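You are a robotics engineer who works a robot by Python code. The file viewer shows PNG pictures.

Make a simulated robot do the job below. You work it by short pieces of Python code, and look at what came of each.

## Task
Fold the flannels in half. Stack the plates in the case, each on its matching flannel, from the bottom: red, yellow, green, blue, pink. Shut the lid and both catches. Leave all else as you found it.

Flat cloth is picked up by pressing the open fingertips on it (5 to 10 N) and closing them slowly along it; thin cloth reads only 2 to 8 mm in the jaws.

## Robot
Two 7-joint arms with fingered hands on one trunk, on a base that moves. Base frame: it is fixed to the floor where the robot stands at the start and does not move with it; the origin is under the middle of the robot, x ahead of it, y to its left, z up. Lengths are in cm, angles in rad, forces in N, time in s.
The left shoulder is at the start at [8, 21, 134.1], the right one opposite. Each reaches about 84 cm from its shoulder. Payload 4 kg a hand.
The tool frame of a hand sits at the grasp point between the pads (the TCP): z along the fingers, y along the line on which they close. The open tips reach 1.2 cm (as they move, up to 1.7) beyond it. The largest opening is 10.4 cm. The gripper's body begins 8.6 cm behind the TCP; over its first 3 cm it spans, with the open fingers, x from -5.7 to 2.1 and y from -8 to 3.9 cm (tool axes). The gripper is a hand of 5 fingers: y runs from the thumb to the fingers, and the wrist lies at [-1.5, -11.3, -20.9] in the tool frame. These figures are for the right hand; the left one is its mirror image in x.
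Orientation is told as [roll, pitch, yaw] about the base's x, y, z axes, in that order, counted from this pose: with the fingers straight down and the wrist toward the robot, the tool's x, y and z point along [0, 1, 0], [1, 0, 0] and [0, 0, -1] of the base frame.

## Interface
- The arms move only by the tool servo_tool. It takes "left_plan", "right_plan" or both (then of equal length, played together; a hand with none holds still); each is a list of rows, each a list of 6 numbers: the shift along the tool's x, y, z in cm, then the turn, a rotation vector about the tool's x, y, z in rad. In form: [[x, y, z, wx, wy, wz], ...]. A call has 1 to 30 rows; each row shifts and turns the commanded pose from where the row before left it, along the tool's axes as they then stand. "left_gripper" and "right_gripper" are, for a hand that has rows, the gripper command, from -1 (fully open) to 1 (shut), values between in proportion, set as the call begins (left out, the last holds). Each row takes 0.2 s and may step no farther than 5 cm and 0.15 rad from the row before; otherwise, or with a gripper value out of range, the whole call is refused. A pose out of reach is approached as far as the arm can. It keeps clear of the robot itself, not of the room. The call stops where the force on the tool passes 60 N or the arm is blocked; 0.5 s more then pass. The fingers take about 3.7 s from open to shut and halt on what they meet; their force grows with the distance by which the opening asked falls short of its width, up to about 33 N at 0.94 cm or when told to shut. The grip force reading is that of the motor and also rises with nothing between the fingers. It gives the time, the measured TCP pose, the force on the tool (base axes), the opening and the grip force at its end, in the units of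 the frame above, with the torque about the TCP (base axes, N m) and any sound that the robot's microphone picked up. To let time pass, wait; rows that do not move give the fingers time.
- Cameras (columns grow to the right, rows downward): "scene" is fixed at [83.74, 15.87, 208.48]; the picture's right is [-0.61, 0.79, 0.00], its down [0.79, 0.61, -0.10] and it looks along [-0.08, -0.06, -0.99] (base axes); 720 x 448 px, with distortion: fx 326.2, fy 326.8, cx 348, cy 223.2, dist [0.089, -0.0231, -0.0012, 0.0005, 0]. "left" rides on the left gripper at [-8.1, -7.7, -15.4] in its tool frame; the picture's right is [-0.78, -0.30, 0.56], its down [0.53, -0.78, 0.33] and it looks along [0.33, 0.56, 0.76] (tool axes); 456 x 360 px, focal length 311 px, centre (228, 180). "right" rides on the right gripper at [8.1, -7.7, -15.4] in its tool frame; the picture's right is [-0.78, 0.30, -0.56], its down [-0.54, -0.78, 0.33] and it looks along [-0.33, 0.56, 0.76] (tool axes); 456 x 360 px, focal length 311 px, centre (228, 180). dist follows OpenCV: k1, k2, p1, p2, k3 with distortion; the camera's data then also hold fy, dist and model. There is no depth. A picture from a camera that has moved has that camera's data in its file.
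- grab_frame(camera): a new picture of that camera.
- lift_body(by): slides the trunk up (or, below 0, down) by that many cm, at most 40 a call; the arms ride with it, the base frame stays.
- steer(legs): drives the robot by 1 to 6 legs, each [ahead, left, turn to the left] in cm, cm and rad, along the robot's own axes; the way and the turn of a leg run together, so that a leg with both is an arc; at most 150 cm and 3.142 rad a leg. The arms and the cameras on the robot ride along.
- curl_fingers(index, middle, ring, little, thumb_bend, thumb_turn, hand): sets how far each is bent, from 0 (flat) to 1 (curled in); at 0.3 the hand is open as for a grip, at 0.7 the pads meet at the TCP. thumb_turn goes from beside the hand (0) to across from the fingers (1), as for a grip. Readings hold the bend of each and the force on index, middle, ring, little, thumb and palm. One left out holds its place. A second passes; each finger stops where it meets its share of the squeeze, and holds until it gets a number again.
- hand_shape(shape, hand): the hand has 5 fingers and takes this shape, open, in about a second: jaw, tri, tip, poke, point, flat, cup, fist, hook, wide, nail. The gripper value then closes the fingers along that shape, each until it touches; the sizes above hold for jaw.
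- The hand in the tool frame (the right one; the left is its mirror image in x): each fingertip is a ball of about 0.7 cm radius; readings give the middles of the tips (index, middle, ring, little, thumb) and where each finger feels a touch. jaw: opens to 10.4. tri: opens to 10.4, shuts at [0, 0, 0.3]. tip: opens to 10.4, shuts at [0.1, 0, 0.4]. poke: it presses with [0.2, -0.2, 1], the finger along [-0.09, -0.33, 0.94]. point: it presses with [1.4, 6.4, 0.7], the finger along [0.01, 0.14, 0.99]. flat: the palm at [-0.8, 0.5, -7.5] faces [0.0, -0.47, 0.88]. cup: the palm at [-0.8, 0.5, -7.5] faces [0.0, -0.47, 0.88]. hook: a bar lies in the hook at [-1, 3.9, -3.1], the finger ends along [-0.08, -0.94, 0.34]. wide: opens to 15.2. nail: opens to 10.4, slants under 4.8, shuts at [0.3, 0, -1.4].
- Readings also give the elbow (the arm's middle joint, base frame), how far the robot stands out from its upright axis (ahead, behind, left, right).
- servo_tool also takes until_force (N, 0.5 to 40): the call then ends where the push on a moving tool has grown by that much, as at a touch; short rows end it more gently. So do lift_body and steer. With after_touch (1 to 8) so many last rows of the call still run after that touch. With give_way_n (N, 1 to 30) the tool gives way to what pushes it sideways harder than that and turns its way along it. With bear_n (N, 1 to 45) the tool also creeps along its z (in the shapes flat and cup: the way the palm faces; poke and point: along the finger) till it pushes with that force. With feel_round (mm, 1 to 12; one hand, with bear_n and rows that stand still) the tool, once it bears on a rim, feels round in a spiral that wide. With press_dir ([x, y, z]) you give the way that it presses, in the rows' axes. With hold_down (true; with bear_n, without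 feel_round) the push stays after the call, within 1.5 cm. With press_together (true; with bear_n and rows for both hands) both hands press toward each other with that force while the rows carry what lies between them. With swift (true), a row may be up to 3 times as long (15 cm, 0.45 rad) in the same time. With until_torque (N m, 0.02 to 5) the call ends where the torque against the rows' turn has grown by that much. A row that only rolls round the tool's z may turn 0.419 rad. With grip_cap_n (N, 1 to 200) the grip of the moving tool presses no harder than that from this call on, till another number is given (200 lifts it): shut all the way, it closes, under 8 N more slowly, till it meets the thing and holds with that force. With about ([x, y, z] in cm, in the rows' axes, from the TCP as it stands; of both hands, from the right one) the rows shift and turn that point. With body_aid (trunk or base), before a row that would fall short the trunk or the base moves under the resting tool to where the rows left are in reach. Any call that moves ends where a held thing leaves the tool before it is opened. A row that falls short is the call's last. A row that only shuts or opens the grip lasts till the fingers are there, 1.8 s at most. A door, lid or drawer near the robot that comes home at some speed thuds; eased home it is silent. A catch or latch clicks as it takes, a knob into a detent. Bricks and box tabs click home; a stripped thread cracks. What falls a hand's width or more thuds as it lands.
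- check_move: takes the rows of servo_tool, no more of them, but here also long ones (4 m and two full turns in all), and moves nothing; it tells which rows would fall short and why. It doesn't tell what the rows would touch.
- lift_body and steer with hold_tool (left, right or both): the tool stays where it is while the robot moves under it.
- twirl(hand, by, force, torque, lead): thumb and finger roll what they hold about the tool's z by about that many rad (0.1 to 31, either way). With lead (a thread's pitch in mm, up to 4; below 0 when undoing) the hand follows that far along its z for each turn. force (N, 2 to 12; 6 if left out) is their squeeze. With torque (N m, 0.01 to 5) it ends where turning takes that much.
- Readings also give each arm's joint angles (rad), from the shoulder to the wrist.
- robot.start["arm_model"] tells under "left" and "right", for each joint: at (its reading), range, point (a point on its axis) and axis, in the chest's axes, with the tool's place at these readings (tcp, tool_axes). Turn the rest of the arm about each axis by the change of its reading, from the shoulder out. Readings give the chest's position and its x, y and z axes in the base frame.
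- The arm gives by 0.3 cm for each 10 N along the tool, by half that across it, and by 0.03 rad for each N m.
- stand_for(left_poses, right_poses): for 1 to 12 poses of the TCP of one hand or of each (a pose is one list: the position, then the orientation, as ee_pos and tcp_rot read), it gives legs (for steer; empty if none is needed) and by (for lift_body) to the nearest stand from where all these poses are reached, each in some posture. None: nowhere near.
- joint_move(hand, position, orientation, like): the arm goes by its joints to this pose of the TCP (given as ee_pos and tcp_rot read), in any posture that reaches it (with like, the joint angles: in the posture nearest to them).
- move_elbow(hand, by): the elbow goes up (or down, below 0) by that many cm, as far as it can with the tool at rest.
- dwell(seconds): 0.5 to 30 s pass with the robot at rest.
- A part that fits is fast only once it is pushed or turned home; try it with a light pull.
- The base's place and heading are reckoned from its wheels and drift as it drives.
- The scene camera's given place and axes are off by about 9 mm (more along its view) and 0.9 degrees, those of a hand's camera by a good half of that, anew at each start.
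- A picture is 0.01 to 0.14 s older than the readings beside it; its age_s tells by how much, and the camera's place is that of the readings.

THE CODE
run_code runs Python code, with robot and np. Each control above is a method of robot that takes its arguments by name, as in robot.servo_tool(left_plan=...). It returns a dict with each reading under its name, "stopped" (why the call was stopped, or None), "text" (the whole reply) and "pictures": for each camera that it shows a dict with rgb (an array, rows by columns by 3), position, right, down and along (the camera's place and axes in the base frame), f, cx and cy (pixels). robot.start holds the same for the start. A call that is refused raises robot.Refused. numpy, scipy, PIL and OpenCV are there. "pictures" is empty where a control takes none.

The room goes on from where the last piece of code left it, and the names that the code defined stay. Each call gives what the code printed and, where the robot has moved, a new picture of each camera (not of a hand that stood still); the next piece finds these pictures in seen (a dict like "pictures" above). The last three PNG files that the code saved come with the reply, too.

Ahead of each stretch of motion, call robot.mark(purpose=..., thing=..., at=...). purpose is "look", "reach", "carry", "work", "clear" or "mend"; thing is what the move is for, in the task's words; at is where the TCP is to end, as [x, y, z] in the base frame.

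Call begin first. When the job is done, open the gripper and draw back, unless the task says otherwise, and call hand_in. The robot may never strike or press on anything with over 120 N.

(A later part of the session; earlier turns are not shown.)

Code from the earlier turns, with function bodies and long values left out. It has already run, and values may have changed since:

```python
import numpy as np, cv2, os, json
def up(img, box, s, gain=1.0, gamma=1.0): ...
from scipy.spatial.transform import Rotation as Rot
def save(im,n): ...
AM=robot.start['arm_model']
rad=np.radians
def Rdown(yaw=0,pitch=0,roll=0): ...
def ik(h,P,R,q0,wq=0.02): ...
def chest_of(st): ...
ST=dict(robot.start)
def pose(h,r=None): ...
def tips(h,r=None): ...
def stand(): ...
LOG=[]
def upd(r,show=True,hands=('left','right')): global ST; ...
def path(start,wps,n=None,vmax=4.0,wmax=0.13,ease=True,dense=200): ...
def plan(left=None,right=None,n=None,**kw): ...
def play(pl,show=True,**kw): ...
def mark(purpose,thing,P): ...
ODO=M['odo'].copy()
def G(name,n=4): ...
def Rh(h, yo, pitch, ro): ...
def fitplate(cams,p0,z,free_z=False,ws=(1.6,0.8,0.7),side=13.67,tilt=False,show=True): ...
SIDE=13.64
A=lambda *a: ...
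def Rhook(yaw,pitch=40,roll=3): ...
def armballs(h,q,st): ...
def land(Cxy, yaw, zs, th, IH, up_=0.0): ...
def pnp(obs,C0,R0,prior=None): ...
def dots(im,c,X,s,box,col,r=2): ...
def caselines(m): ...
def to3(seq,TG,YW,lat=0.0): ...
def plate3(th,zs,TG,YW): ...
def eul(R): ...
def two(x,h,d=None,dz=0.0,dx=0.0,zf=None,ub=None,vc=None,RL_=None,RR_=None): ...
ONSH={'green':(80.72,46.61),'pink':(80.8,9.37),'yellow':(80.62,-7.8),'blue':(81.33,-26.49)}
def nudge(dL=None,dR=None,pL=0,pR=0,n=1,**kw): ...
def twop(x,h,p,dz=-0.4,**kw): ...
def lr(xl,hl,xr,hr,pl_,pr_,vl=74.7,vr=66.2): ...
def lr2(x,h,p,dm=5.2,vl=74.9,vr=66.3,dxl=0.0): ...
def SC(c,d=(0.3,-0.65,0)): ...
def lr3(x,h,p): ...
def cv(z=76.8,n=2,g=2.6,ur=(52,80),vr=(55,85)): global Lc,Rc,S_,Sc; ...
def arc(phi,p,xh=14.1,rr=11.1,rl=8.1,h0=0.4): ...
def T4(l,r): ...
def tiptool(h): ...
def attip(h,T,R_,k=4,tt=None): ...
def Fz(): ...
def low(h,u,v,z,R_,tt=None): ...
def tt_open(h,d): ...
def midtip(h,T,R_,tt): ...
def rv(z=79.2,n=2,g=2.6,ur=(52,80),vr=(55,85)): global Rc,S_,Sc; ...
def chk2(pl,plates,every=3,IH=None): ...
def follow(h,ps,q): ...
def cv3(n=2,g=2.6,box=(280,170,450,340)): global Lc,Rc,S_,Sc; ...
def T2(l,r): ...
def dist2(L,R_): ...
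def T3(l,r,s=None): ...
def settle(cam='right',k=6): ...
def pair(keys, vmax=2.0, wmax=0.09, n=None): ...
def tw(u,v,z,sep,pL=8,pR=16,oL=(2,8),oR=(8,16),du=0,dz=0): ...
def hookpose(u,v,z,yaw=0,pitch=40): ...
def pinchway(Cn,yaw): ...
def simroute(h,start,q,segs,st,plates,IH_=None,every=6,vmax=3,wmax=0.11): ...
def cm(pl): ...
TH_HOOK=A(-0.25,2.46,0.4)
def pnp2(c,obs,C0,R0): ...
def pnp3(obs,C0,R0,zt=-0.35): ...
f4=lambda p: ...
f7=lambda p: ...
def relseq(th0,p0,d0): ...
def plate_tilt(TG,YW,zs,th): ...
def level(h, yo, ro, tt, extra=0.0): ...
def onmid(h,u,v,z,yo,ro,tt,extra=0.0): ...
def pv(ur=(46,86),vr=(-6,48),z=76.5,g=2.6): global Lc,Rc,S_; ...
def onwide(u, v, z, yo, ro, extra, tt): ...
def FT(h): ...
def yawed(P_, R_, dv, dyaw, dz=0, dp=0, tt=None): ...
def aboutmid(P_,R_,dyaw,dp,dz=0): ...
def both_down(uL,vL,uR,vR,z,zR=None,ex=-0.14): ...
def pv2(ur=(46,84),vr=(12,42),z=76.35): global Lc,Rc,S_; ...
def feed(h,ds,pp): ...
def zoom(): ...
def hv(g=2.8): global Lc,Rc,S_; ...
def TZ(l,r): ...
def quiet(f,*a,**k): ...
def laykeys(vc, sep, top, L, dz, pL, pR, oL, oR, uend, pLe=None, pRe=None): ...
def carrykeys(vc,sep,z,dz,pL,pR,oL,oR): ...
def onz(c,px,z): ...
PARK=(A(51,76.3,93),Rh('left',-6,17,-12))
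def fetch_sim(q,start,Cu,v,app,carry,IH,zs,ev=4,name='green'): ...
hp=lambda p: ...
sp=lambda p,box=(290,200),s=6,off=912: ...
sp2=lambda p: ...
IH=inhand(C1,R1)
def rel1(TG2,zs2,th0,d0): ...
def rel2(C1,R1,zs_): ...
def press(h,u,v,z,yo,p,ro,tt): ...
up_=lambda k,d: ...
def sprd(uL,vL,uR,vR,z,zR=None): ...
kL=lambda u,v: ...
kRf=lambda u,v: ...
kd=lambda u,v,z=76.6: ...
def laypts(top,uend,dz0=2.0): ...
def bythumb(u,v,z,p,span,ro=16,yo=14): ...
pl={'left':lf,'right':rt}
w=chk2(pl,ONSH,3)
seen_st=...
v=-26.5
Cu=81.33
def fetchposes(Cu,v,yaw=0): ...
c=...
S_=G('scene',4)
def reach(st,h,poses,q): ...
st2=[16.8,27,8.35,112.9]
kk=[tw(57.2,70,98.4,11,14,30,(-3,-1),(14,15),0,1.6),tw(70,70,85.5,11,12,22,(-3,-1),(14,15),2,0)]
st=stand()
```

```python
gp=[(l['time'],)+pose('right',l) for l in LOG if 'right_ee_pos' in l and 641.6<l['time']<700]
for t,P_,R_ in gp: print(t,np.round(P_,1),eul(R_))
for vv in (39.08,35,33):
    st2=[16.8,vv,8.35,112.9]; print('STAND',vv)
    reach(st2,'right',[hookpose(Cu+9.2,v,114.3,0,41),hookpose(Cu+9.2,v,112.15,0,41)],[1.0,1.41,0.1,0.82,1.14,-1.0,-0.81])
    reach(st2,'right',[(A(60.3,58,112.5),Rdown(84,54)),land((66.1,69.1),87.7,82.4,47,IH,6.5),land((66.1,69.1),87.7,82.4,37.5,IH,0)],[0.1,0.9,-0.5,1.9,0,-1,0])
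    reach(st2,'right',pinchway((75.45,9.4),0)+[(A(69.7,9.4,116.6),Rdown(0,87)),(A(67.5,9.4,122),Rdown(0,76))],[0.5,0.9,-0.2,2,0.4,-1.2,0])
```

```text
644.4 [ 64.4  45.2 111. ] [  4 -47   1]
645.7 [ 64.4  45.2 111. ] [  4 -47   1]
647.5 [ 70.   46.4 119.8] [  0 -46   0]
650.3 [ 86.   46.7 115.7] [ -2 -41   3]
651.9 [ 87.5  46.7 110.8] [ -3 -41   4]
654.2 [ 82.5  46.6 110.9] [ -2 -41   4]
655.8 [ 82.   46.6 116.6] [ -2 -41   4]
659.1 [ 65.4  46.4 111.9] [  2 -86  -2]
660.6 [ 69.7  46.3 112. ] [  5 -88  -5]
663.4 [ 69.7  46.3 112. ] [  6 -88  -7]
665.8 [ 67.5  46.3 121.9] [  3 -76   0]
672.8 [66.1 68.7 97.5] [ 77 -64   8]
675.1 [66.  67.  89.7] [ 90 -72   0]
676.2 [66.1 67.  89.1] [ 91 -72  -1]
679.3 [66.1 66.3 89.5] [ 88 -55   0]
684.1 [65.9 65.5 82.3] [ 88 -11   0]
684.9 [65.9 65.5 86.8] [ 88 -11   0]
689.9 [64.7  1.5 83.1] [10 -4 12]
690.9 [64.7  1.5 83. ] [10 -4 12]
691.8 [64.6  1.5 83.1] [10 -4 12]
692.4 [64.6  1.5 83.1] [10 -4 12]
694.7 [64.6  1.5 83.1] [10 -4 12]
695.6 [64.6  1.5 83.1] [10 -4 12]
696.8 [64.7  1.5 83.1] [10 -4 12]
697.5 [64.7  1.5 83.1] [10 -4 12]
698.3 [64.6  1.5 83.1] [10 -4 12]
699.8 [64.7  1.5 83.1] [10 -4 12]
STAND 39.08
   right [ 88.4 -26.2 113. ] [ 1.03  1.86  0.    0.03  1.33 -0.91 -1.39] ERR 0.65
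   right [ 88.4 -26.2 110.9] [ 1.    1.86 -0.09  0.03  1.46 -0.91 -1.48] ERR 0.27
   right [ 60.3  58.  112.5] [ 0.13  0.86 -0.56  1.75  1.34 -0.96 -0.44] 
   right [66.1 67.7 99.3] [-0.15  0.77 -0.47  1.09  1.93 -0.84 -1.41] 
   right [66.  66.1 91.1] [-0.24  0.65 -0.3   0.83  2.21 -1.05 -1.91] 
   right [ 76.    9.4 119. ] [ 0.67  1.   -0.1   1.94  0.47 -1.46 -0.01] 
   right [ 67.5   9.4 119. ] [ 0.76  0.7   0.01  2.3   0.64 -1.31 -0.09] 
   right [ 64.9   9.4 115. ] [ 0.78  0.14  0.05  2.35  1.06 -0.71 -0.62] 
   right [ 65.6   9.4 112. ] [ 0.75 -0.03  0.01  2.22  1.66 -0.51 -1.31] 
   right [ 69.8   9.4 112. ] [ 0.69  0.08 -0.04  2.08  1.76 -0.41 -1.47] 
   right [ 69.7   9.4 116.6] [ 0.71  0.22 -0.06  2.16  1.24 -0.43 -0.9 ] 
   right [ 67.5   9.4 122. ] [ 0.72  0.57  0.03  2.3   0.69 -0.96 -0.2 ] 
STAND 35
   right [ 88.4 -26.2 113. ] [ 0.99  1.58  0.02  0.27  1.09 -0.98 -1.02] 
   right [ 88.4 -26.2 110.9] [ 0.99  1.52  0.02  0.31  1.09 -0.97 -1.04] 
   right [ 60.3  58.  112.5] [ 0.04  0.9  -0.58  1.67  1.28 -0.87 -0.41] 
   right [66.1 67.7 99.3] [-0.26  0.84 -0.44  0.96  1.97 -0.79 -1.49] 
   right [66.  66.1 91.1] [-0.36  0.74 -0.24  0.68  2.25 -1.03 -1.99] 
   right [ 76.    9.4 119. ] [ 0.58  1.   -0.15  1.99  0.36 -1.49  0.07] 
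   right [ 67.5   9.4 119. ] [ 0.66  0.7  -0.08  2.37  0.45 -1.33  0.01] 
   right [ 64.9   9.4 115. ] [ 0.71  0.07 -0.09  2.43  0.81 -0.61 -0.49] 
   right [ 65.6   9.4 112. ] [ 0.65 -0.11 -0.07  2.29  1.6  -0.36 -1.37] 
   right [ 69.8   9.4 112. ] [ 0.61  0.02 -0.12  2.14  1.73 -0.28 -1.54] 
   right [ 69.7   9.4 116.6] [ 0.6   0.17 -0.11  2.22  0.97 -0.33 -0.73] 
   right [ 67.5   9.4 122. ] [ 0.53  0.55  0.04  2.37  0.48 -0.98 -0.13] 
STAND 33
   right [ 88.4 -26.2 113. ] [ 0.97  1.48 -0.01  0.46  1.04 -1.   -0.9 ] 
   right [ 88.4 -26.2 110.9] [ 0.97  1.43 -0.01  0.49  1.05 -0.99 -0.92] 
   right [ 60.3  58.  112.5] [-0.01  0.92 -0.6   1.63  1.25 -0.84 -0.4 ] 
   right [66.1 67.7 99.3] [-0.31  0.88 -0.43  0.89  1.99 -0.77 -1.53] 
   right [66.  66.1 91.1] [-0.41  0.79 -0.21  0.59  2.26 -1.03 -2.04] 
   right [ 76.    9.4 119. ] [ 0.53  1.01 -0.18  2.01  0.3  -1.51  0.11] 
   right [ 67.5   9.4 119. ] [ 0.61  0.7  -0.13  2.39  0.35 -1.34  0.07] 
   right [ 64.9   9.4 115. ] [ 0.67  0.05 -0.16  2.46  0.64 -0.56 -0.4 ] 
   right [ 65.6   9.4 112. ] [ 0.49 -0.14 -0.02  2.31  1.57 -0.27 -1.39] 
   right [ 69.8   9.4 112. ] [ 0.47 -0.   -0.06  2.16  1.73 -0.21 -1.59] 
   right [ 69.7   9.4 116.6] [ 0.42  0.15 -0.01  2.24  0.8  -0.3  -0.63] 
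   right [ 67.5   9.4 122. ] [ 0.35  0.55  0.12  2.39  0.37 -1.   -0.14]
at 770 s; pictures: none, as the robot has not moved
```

```python
RP=Rh('left',-6,17,-12)
lw=[(A(63,76.3,91),Rh('left',-4,15,-3)),(A(57,76.3,92.5),Rh('left',-5,16,-7)),(PARK,RP)]
rw=[(A(64.5,56,93),Rh('right',13,32,13)),(A(64.5,42,101),Rdown(6,42,5)),(A(66,22,110),Rdown(1,46,2)),(A(66.3,3,115),Rhook(0,47)),(A(66.5,-13.5,116.5),Rhook(0,47))]
rp=path(pose('right'),rw,vmax=4.2); n=len(rp)
lp=path(pose('left'),lw,n=14,vmax=2.5); lp=lp+[lp[-1]]*(n-len(lp))
pl={'left':lp,'right':rp}; print(n)
w=chk2(pl,ONSH,2); c=cm(pl); print(w,c)
```

```text
Traceback (most recent call last):
  File "code411", line 5, in <module>
    lp=path(pose('left'),lw,n=14,vmax=2.5); lp=lp+[lp[-1]]*(n-len(lp))
  File "code9", line 30, in path
    Ps=np.array([start[0]]+[w[0] for w in wps],float); Rs=Rot.from_matrix([start[1]]+[w[1] for w in wps])
ValueError: setting an array element with a sequence. The requested array has an inhomogeneous shape after 1 dimensions. The detected shape was (4,) + inhomogeneous part.
at 770 s; pictures: none, as the robot has not moved
```

```python
print(PARK[0],eul(PARK[1]))
lw=[(A(63,76.3,91),Rh('left',-4,15,-3)),(A(57,76.3,92.5),Rh('left',-5,16,-7)),PARK]
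rp=path(pose('right'),rw,vmax=4.2); n=len(rp)
lp=path(pose('left'),lw,n=14,vmax=2.5); lp=lp+[lp[-1]]*(n-len(lp))
pl={'left':lp,'right':rp}; print(n)
w=chk2(pl,ONSH,2); c=cm(pl); print(w,c)
```

```text
[51.  76.3 93. ] [  6 -17  12]
22
 0  l [69.6 75.4 87.6] q[ 0.5  0.5 -0.3  1.7  0.4 -1.4 -0.2] 4.3 lidlo#7 r [66.4 61.5 88.8] q[-0.2  0.6 -0.8  1.6 -0.3 -1.2  1.1] 5.8 cR#11 | apart 4.6
 2  l [67.1 75.9 89.1] q[ 0.6  0.5 -0.3  1.8  0.4 -1.4 -0.2] 4.4 lever#23 r [64.5 56.  93. ] q[-0.1  0.5 -0.8  1.8 -0.4 -1.3  1. ] 7.3 table#18 | apart 8.5
 4  l [64.2 76.3 90.6] q[ 0.6  0.5 -0.3  1.9  0.4 -1.5 -0.2] 3.5 lever#24 r [64.5 49.  97.3] q[-0.   0.4 -0.8  2.  -0.5 -1.4  0.8] 7.6 table#18 | apart 11.6
 6  l [61.  76.3 91.6] q[ 0.7  0.4 -0.3  2.1  0.4 -1.5 -0.2] 3.0 lever#2 r [ 64.5  41.8 101.1] q[ 0.1  0.4 -0.8  2.2 -0.6 -1.4  0.7] 7.8 shelf#6 | apart 15.5
 8  l [57.8 76.3 92.4] q[ 0.7  0.3 -0.3  2.2  0.3 -1.6 -0.3] 3.3 lever#2 r [ 64.9  34.4 104.8] q[ 0.2  0.4 -0.7  2.4 -0.4 -1.5  0.5] 5.7 shelf#8 | apart 21.5
10  l [54.5 76.3 92.8] q[ 0.7  0.3 -0.3  2.3  0.3 -1.6 -0.3] 3.7 lever#3 r [ 65.7  27.  108.2] q[ 0.4  0.5 -0.5  2.5 -0.1 -1.5  0.3] 4.1 shelf#8 | apart 28.1
12  l [51.6 76.3 93. ] q[ 0.8  0.2 -0.3  2.4  0.3 -1.6 -0.4] 3.7 lever#4 r [ 66.1  19.2 110.9] q[ 0.6  0.6 -0.3  2.4  0.3 -1.6  0.2] 3.9 shelf#8 | apart 32.0
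14  l [51.  76.3 93. ] q[ 0.8  0.2 -0.3  2.4  0.3 -1.6 -0.4] 3.6 lever#4 r [ 66.2  11.3 113.3] q[ 0.8  0.7 -0.1  2.3  0.6 -1.6  0.1] 4.2 pink#8 | apart 32.0
16  l [51.  76.3 93. ] q[ 0.8  0.2 -0.3  2.4  0.3 -1.6 -0.4] 3.6 lever#4 r [ 66.3   3.3 115. ] q[ 1.   0.8  0.   2.1  0.8 -1.6 -0.1] 5.0 pink#8 | apart 32.0
18  l [51.  76.3 93. ] q[ 0.8  0.2 -0.3  2.4  0.3 -1.6 -0.4] 3.6 lever#4 r [ 66.4  -4.9 116. ] q[ 1.1  0.9  0.1  1.9  1.  -1.6 -0.3] 6.4 shelf#8 | apart 32.0
20  l [51.  76.3 93. ] q[ 0.8  0.2 -0.3  2.4  0.3 -1.6 -0.4] 3.6 lever#4 r [ 66.5 -12.1 116.5] q[ 1.2  1.   0.1  1.6  1.  -1.5 -0.4] 6.7 shelf#8 | apart 32.0
21  l [51.  76.3 93. ] q[ 0.8  0.2 -0.3  2.4  0.3 -1.6 -0.4] 3.6 lever#4 r [ 66.5 -13.5 116.5] q[ 1.2  1.   0.1  1.6  1.1 -1.5 -0.5] 6.8 shelf#8 | apart 32.0
2.9668347188665356 ['every row is in reach', 'left fingertips at the last pose, as now bent (base frame): [[75.4, 53.0, 93.0], [75.8, 54.6, 93.4], [71.9, 55.9, 98.5], [71.8, 56.9, 99.4], [72.2, 54.6, 92.2]]', 'right fingertips at the last pose, as now bent (base frame): [[58.9, -35.4, 117.5], [58.3, -37.0, 117.4], [52.1, -36.5, 119.8], [51.2, -37.4, 120.0], [56.4, -35.2, 115.0]]']
at 770 s; pictures: scene
```

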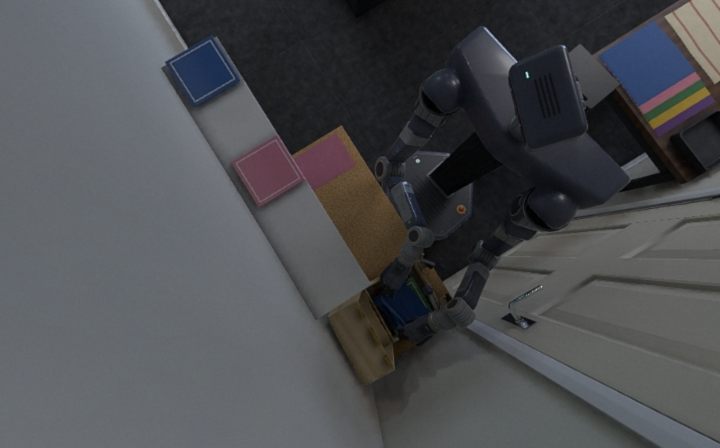

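```python
rw=[(A(64.5,56,92),Rh('right',13,30,13)),(A(64.8,42,96.5),Rdown(6,38,5)),(A(66,22,103),Rdown(1,43,2)),(A(66.3,3,112),Rhook(0,46)),(A(66.5,-13.5,116.5),Rhook(0,47))]
rp=path(pose('right'),rw,vmax=4.2); n=len(rp)
lp=path(pose('left'),lw,n=14,vmax=2.5); lp=lp+[lp[-1]]*(n-len(lp))
pl={'left':lp,'right':rp}; print(n)
w=chk2(pl,ONSH,4); c=cm(pl); print(w,c[0])
mark('reach','blue plate',A(88.4,-26.2,110.9))
if w>2 and c[0].startswith('every'):
    r=play(pl); cv(82.0,3,3.2)
    L_before=G('left',6); R_before=G('right',6); S_before=G('scene',6)
    save(up(L_before['rgb'],(0,0,456,360),3,3.0,0.75),'c.png')
```

```text
22
 0  l [69.6 75.4 87.6] q[ 0.5  0.5 -0.3  1.7  0.4 -1.4 -0.2] 4.3 lidlo#7 r [66.4 61.5 88.7] q[-0.2  0.6 -0.8  1.6 -0.3 -1.2  1.1] 5.7 cR#11 | apart 4.6
 4  l [64.2 76.3 90.6] q[ 0.6  0.5 -0.3  1.9  0.4 -1.5 -0.2] 3.5 lever#24 r [64.6 48.  94.7] q[-0.   0.4 -0.8  2.  -0.5 -1.3  0.8] 8.5 table#18 | apart 11.9
 8  l [57.8 76.3 92.4] q[ 0.7  0.3 -0.3  2.2  0.3 -1.6 -0.3] 3.3 lever#2 r [65.4 32.4 99.5] q[ 0.4  0.2 -0.7  2.4 -0.4 -1.2  0.4] 7.4 shelf#6 | apart 22.5
12  l [51.6 76.3 93. ] q[ 0.8  0.2 -0.3  2.4  0.3 -1.6 -0.4] 3.7 lever#4 r [ 66.1  17.2 105.1] q[ 0.8  0.3 -0.4  2.4  0.3 -1.3  0. ] 4.6 shelf#8 | apart 32.0
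16  l [51.  76.3 93. ] q[ 0.8  0.2 -0.3  2.4  0.3 -1.6 -0.4] 3.6 lever#4 r [ 66.3   2.6 112.1] q[ 1.1  0.7 -0.1  2.1  0.9 -1.5 -0.1] 3.8 pink#8 | apart 32.0
20  l [51.  76.3 93. ] q[ 0.8  0.2 -0.3  2.4  0.3 -1.6 -0.4] 3.6 lever#4 r [ 66.5 -12.1 116.2] q[ 1.2  1.   0.   1.6  1.1 -1.5 -0.4] 6.5 shelf#8 | apart 32.0
21  l [51.  76.3 93. ] q[ 0.8  0.2 -0.3  2.4  0.3 -1.6 -0.4] 3.6 lever#4 r [ 66.5 -13.5 116.5] q[ 1.3  1.   0.   1.6  1.1 -1.5 -0.5] 6.8 shelf#8 | apart 32.0
2.9668347188665356 every row is in reach
t 775.8 stopped None stand [ 16.81  39.08   8.35 112.91]
  | left joints allow a turn about the tool's z of: [3.665, -1.396]
  | right joints allow a turn about the tool's z of: [1.571, -1.92]
  | stops so far: 2, the hardest at 64 N
  left tcp [51.09 76.4  93.1 ] F [ 2.52 -1.11  0.5 ] gap 2.07 ff [0.1, 0.1, 0.0, 0.0, 0.0, 0.0] el [23.25 63.63 83.  ] q [ 0.79  0.17 -0.23  2.43  0.36 -1.66 -0.42]
  right tcp [ 66.7  -13.53 116.47] F [ 0.36 -0.72 -0.8 ] gap 2.17 ff [0.0, 0.1, 0.0, 0.0, 0.0, 0.0] el [39.04 -2.61 95.7 ] q [ 1.25  1.03  0.06  1.59  1.12 -1.49 -0.44]
at 776 s; pictures: scene, right, left, a.png, b.png, c.png
```

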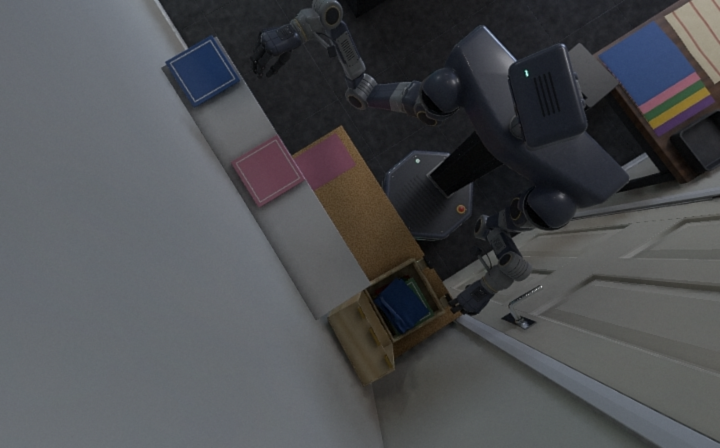

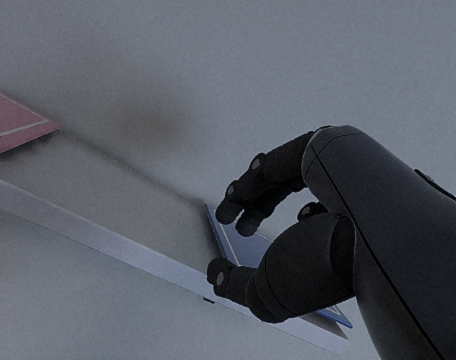

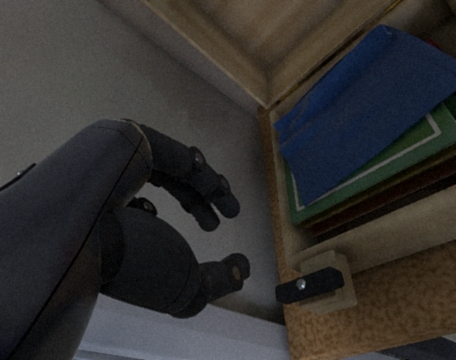

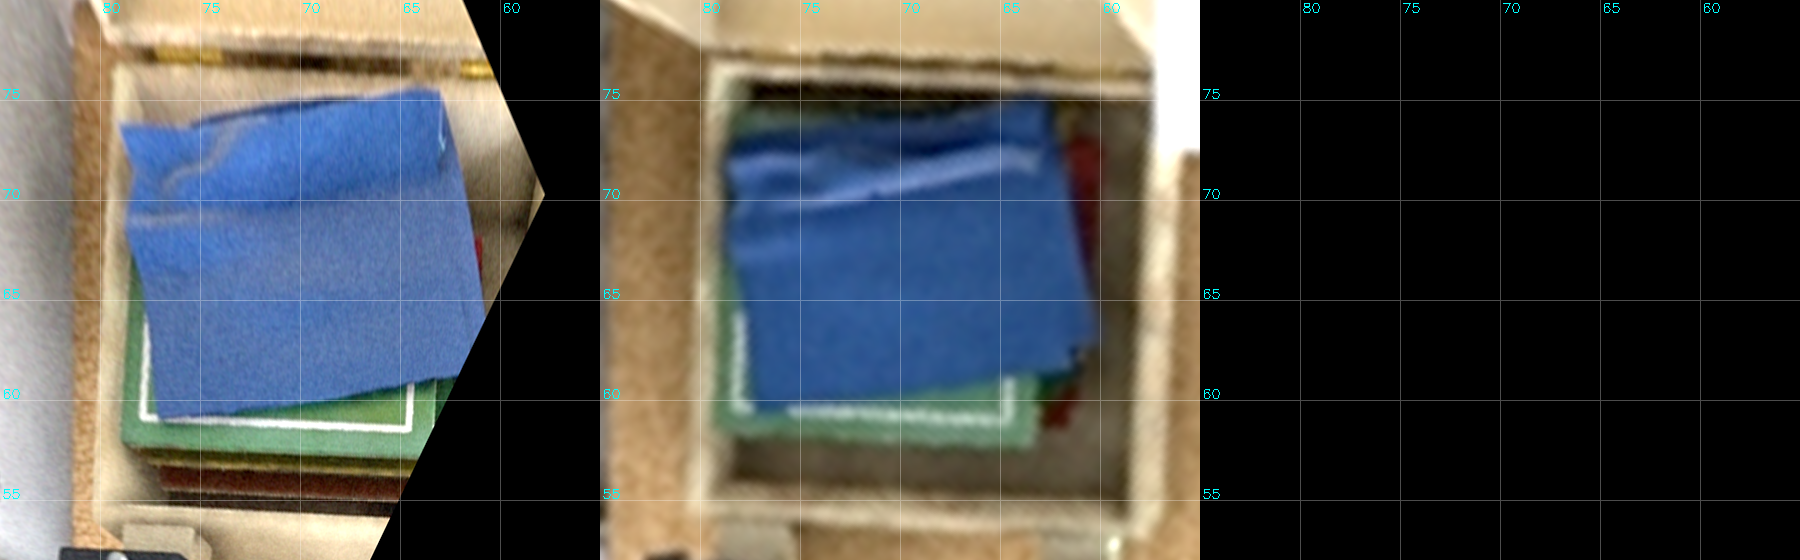

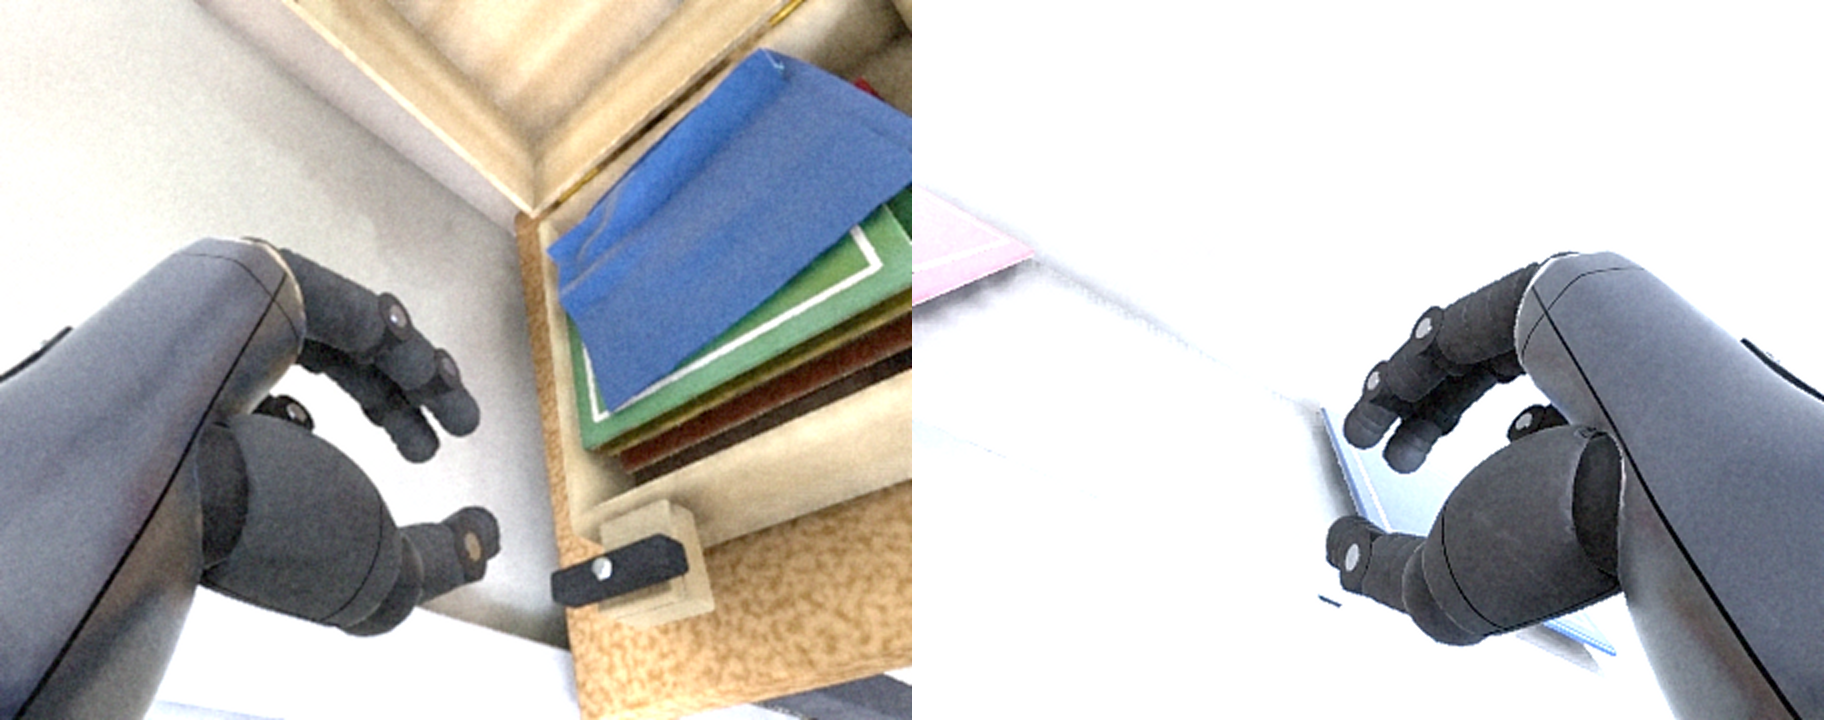

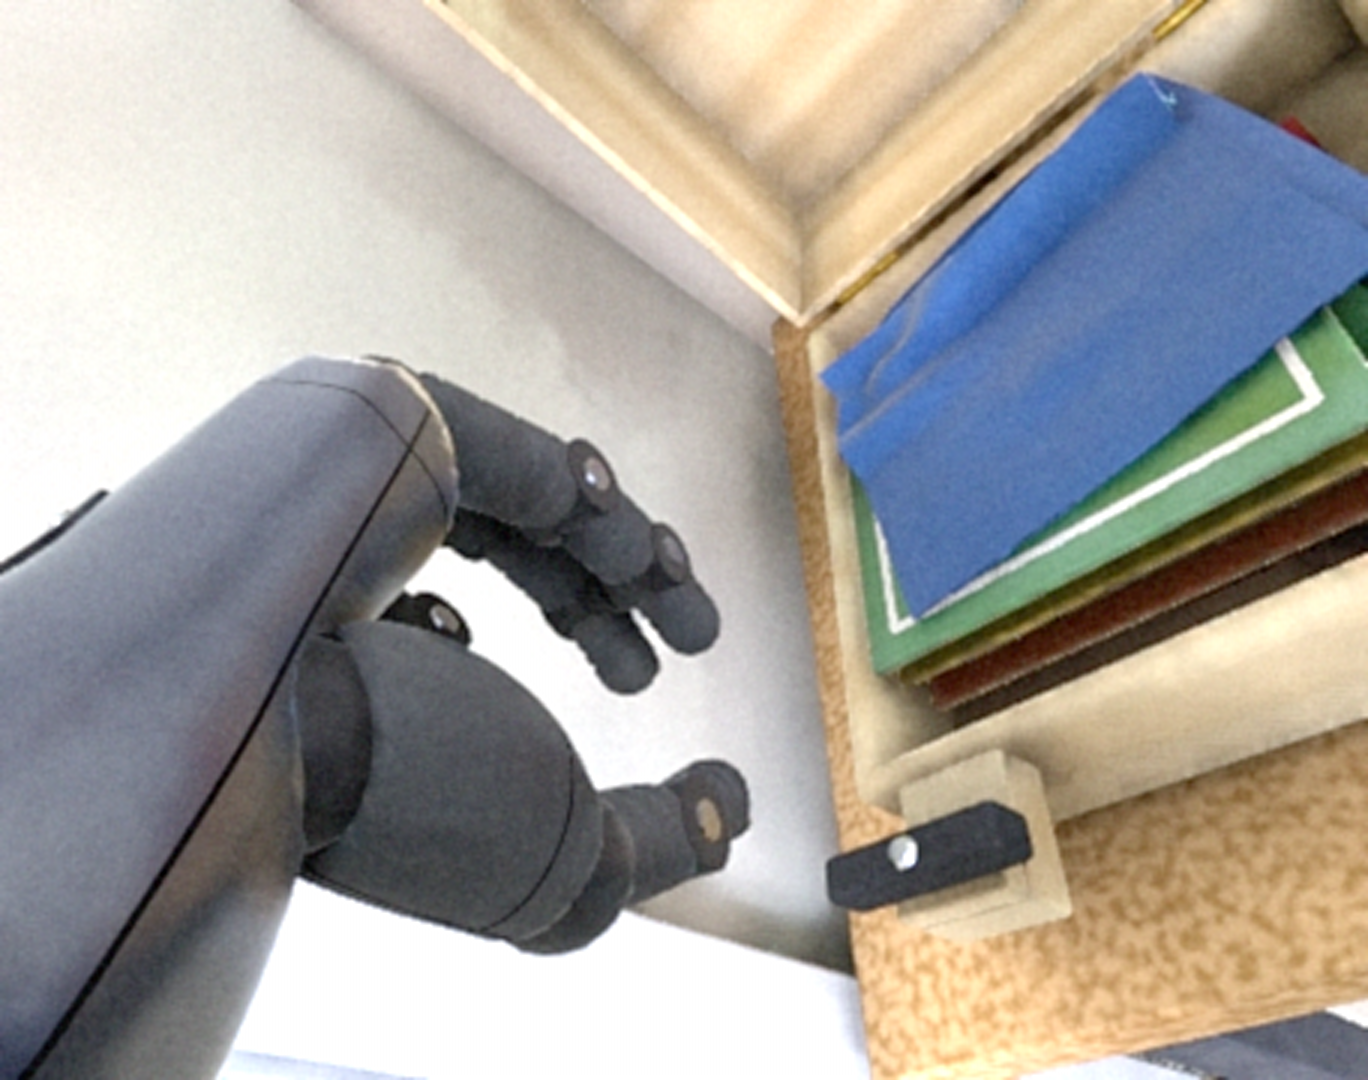

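```python
xg0=fitplate([L_before],(66.05,71.08,rad(-3)),81.5,side=SIDE)
ODO0=np.array(ODO).copy()
th=rad(stand()[2])
r=upd(robot.steer(legs=[[float(-13*np.sin(th)),float(-13*np.cos(th)),0.0]]))
print(ST['robot x, y, heading'])
r=upd(robot.curl_fingers(index=.57,middle=.57,ring=1,little=1,thumb_bend=.3,thumb_turn=.1,hand='right'),hands=('right',))
print(tiptool('right'))
Rc=G('right',3); Lc=G('left',3); S_=G('scene',3)
save(np.hstack([up(Lc['rgb'],(0,0,456,360),2,2.8,0.75),up(Rc['rgb'],(0,0,456,360),2,1.8,0.75)]),'b.png')
```

```text
plate u 66.07 v 71.10 yaw -2.33 z 81.50 tilt 0.0 0.0 n/side [ 0 21  8  3] med res 0.014
t 777.5 stopped None stand [ 16.51  25.92   7.94 112.91]
  | stops so far: 2, the hardest at 64 N
  left tcp [51.3  62.93 93.11] F [ 1.09 -2.16 -0.9 ] gap 2.07 ff [0.0, 0.0, 0.1, 0.0, 0.0, 0.0] el [23.34 50.44 83.  ] q [ 0.79  0.17 -0.23  2.43  0.35 -1.66 -0.42]
  right tcp [ 66.04 -27.16 116.41] F [ 1.74 -1.61 -0.3 ] gap 2.17 ff [0.1, 0.1, 0.1, 0.0, 0.0, 0.0] el [ 38.53 -15.91  95.6 ] q [ 1.25  1.02  0.06  1.59  1.12 -1.5  -0.44]
[23.98, 18.78, -0.216]
t 778.8 stopped None stand [ 16.5   25.91   7.94 112.91]
  | stops so far: 2, the hardest at 64 N
  right tcp [ 66.06 -27.02 116.47] F [ 0.92 -1.37  0.2 ] gap 8.3 ff [0.0, 0.0, 0.0, 0.0, 0.1, 0.0] el [ 38.53 -15.91  95.6 ] q [ 1.25  1.02  0.06  1.59  1.12 -1.5  -0.44]
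[[ 0.65  2.53  0.42]
 [-1.05  2.45  0.41]
 [-2.51 -1.   -6.11]
 [-3.65 -0.88 -6.72]
 [ 5.32 -5.96 -1.07]]
at 779 s; pictures: scene, right, left, b.png
```

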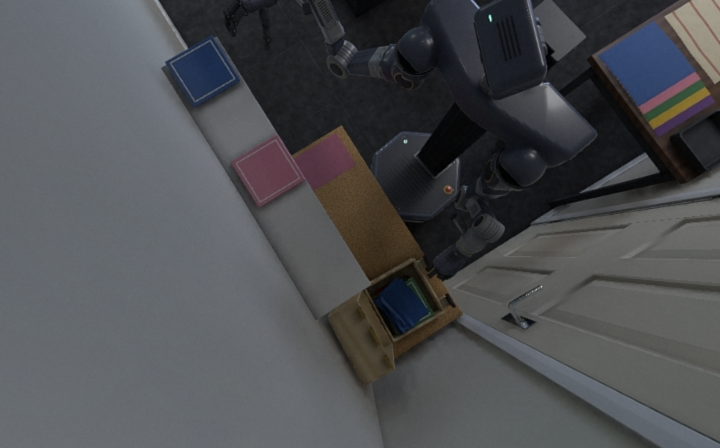

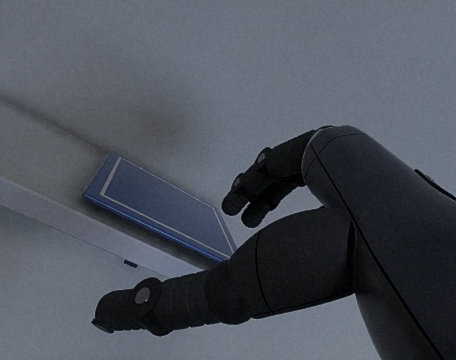

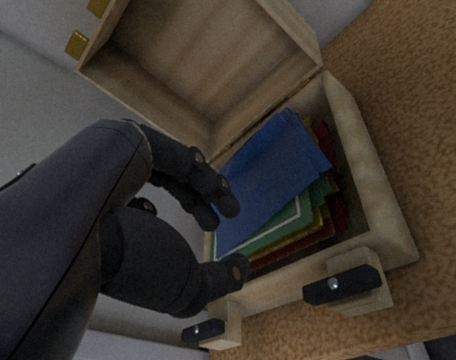

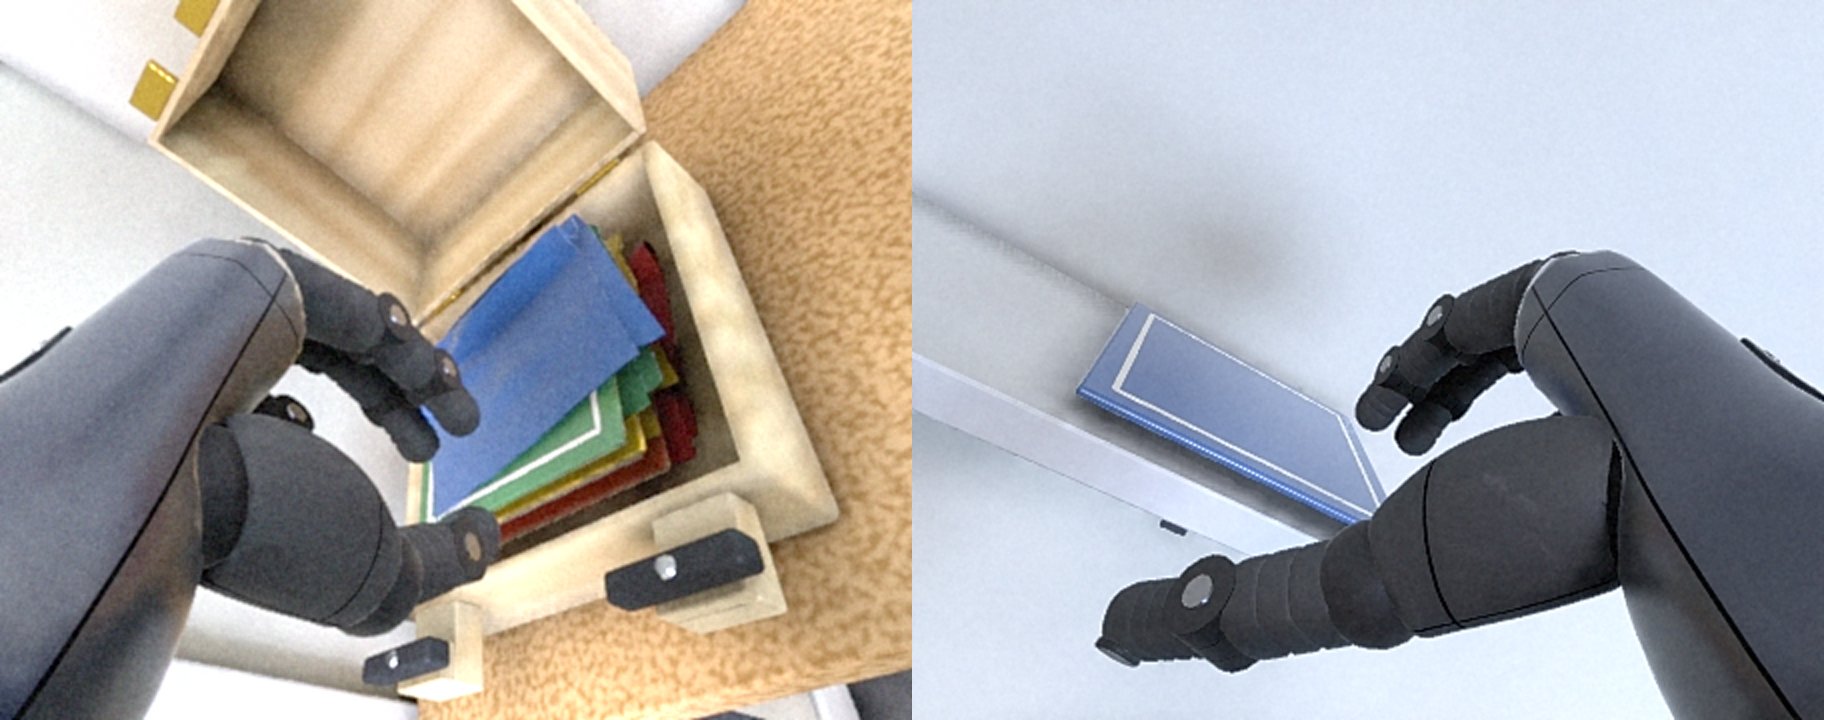

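```python
L_catch2=G('left',8)
xg1=fitplate([L_catch2],(66.07,71.1,rad(-2.33)),81.5,side=SIDE)
xb=fitplate([Rc],(81.35,-26.45,0),112.2,side=SIDE)
v=-26.6
pl=plan(right=[(A(70,v,119.8),Rhook(0,46))],vmax=2.5); print(cm(pl)[0]); r=play(pl)
Rc=G('right',4); xb=fitplate([Rc],xb[:3],112.2,side=SIDE); xb2=fitplate([Rc],xb[:3],112.2,free_z=True,side=SIDE)
```

```text
plate u 66.24 v 71.12 yaw -2.62 z 81.50 tilt 0.0 0.0 n/side [ 0 17  7  3] med res 0.017
plate u 81.09 v -26.09 yaw 0.41 z 112.20 tilt 0.0 0.0 n/side [ 8 22 22 20] med res 0.033
every row is in reach
t 780.0 stopped None stand [ 16.51  25.92   7.94 112.91]
  | right joints allow a turn about the tool's z of: [2.269, -1.571]
  | stops so far: 2, the hardest at 64 N
  right tcp [ 69.93 -26.62 119.76] F [ 1.14 -1.71 -0.5 ] gap 11.78 ff [0.0, 0.0, 0.1, 0.0, 0.1, 0.1] el [ 40.84 -16.98  99.  ] q [ 1.18  1.16  0.02  1.48  1.06 -1.45 -0.4 ]
plate u 81.10 v -26.10 yaw 0.33 z 112.20 tilt 0.0 0.0 n/side [ 0 22  5 14] med res 0.014
few 0
at 780 s; pictures: scene, right
```

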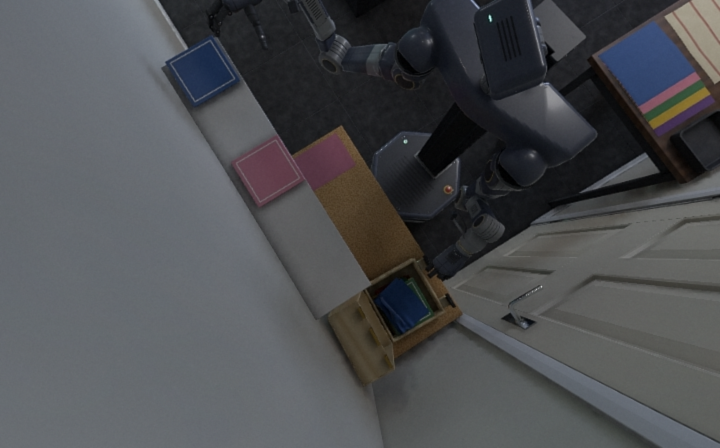

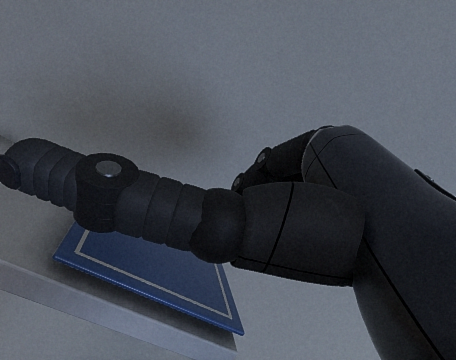

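```python
Cu,v=81.10,-26.10
print(tiptool('right'))
pl=plan(right=[hookpose(Cu+1,v,120,0,43),hookpose(Cu+7.5,v,117,0,41)],vmax=2.5); c=cm(pl); print(c[0])
w=chk2(pl,{'pink':ONSH['pink'],'blue':(Cu,v)},3)
if c[0].startswith('every'):
    r=play(pl)
    Rc=G('right',4); xb=fitplate([Rc],(Cu,v,0.006),112.2,side=SIDE); print(tips('right'))
    save(up(Rc['rgb'],(0,0,456,360),3,1.9,0.75),'b.png')
```

```text
[[ 0.65  2.53  0.42]
 [-1.05  2.45  0.41]
 [-2.51 -1.   -6.11]
 [-3.65 -0.88 -6.72]
 [10.3  -3.74 -6.31]]
every row is in reach
 0  r [ 70.8 -26.5 119.8] q[ 1.2  1.2  0.   1.4  1.  -1.4 -0.4] 7.9 blue#8 | apart 32.0
 3  r [ 77.3 -25.9 119.1] q[ 1.1  1.2 -0.1  1.3  1.  -1.3 -0.4] 7.2 blue#8 | apart 32.0
 6  r [ 84.2 -25.8 117. ] q[ 1.   1.3 -0.1  1.   0.9 -1.2 -0.5] 4.2 wall#7 | apart 32.0
 8  r [ 86.5 -25.8 115.7] q[ 0.9  1.3 -0.1  0.9  0.9 -1.1 -0.5] 1.9 wall#7 | apart 32.0
t 782.4 stopped None stand [ 16.51  25.92   7.94 112.91]
  | right joints allow a turn about the tool's z of: [2.094, -0.698]
  | stops so far: 2, the hardest at 64 N
  right tcp [ 86.55 -25.77 115.8 ] F [-0.11 -2.06  0.2 ] gap 12.03 ff [0.0, 0.0, 0.1, 0.0, 0.1, 0.1] el [ 47.3  -14.26 103.  ] q [ 0.93  1.3  -0.1   0.99  0.89 -1.12 -0.52]
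plate u 81.03 v -26.15 yaw 0.31 z 112.20 tilt 0.0 0.0 n/side [22  0 15  6] med res 0.014
[[ 88.73 -25.19 117.18]
 [ 88.66 -26.88 117.05]
 [ 81.69 -28.46 119.8 ]
 [ 81.46 -29.62 120.11]
 [ 79.47 -15.43 119.1 ]]
at 782 s; pictures: scene, right, b.png
```

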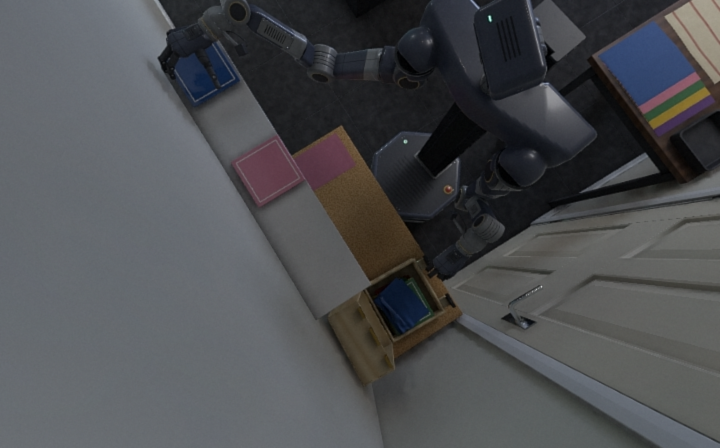

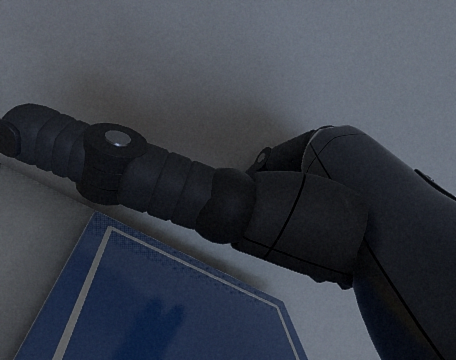

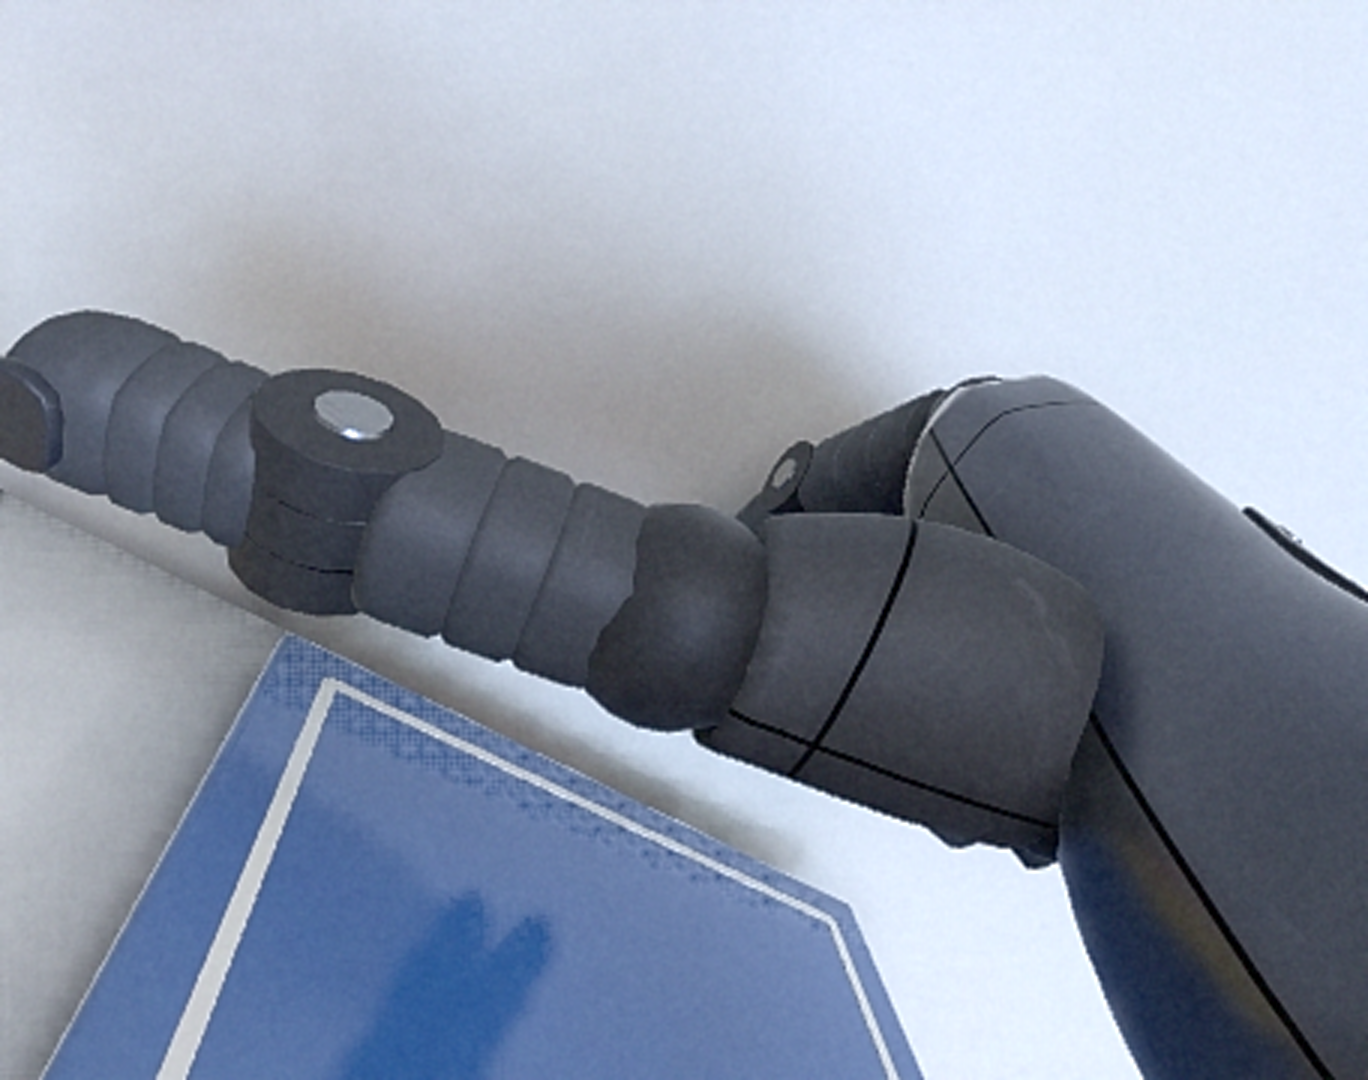

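```python
Cu,v=81.03,-26.15
F0=FT('right')
pl=plan(right=[hookpose(Cu+9.15,v,114.3,0,41),hookpose(Cu+9.15,v,112.15,0,41)],vmax=1.0); print(cm(pl)[0])
r=play(pl); print(FT('right')-F0,tips('right')[:2])
if r['stopped'] is None and np.linalg.norm((FT('right')-F0)[:3])<6:
    mark('work','blue plate',hookpose(84.4,v,112.15,0,41)[0])
    pl=plan(right=[hookpose(84.4,v,112.15,0,41)],vmax=0.8); r=play(pl); print(FT('right')-F0,tips('right')[:2])
Rc=G('right',4); S_=G('scene',4)
xs=fitplate([S_],(75.7,-26.45,0),112.2,side=SIDE); xb=fitplate([Rc],(75.4,v,0),112.2,side=SIDE)
save(np.hstack([up(Rc['rgb'],(0,0,456,360),2,1.9,0.75),up(S_['rgb'],(150,0,300,120),6,2.2,0.75)]),'b.png')
```

```text
every row is in reach
t 784.8 stopped None stand [ 16.51  25.92   7.94 112.93]
  | right joints allow a turn about the tool's z of: [2.269, -0.698]
  | stops so far: 2, the hardest at 64 N
  right tcp [ 88.   -25.86 110.87] F [ 0.22 -1.51 -0.3 ] gap 12.03 ff [0.0, 0.0, 0.0, 0.1, 0.0, 0.0] el [ 46.77 -13.4  100.6 ] q [ 0.92  1.21 -0.12  0.97  0.93 -1.04 -0.59]
[ 0.34  0.55 -0.5   0.15 -0.04 -0.1 ] [[ 90.19 -25.29 112.25]
 [ 90.12 -26.98 112.11]]
t 787.3 stopped None stand [ 16.5   25.91   7.94 112.94]
  | right joints allow a turn about the tool's z of: [2.618, -1.222]
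  | stops so far: 2, the hardest at 64 N
  right tcp [ 82.26 -25.88 110.92] F [ 3.76 -1.31  0.2 ] gap 11.74 ff [1.2, 1.2, 0.0, 0.0, 0.1, 0.1] el [ 44.21 -13.7   97.7 ] q [ 1.    1.1  -0.09  1.21  0.93 -1.17 -0.53]
[ 3.87  0.75  0.    0.06  0.03 -0.26] [[ 84.17 -25.15 112.15]
 [ 84.14 -27.01 111.88]]
plate u 75.45 v -26.42 yaw 0.34 z 112.20 tilt 0.0 0.0 n/side [13 14 18  0] med res 0.016
few 0
at 787 s; pictures: scene, right, b.png
```

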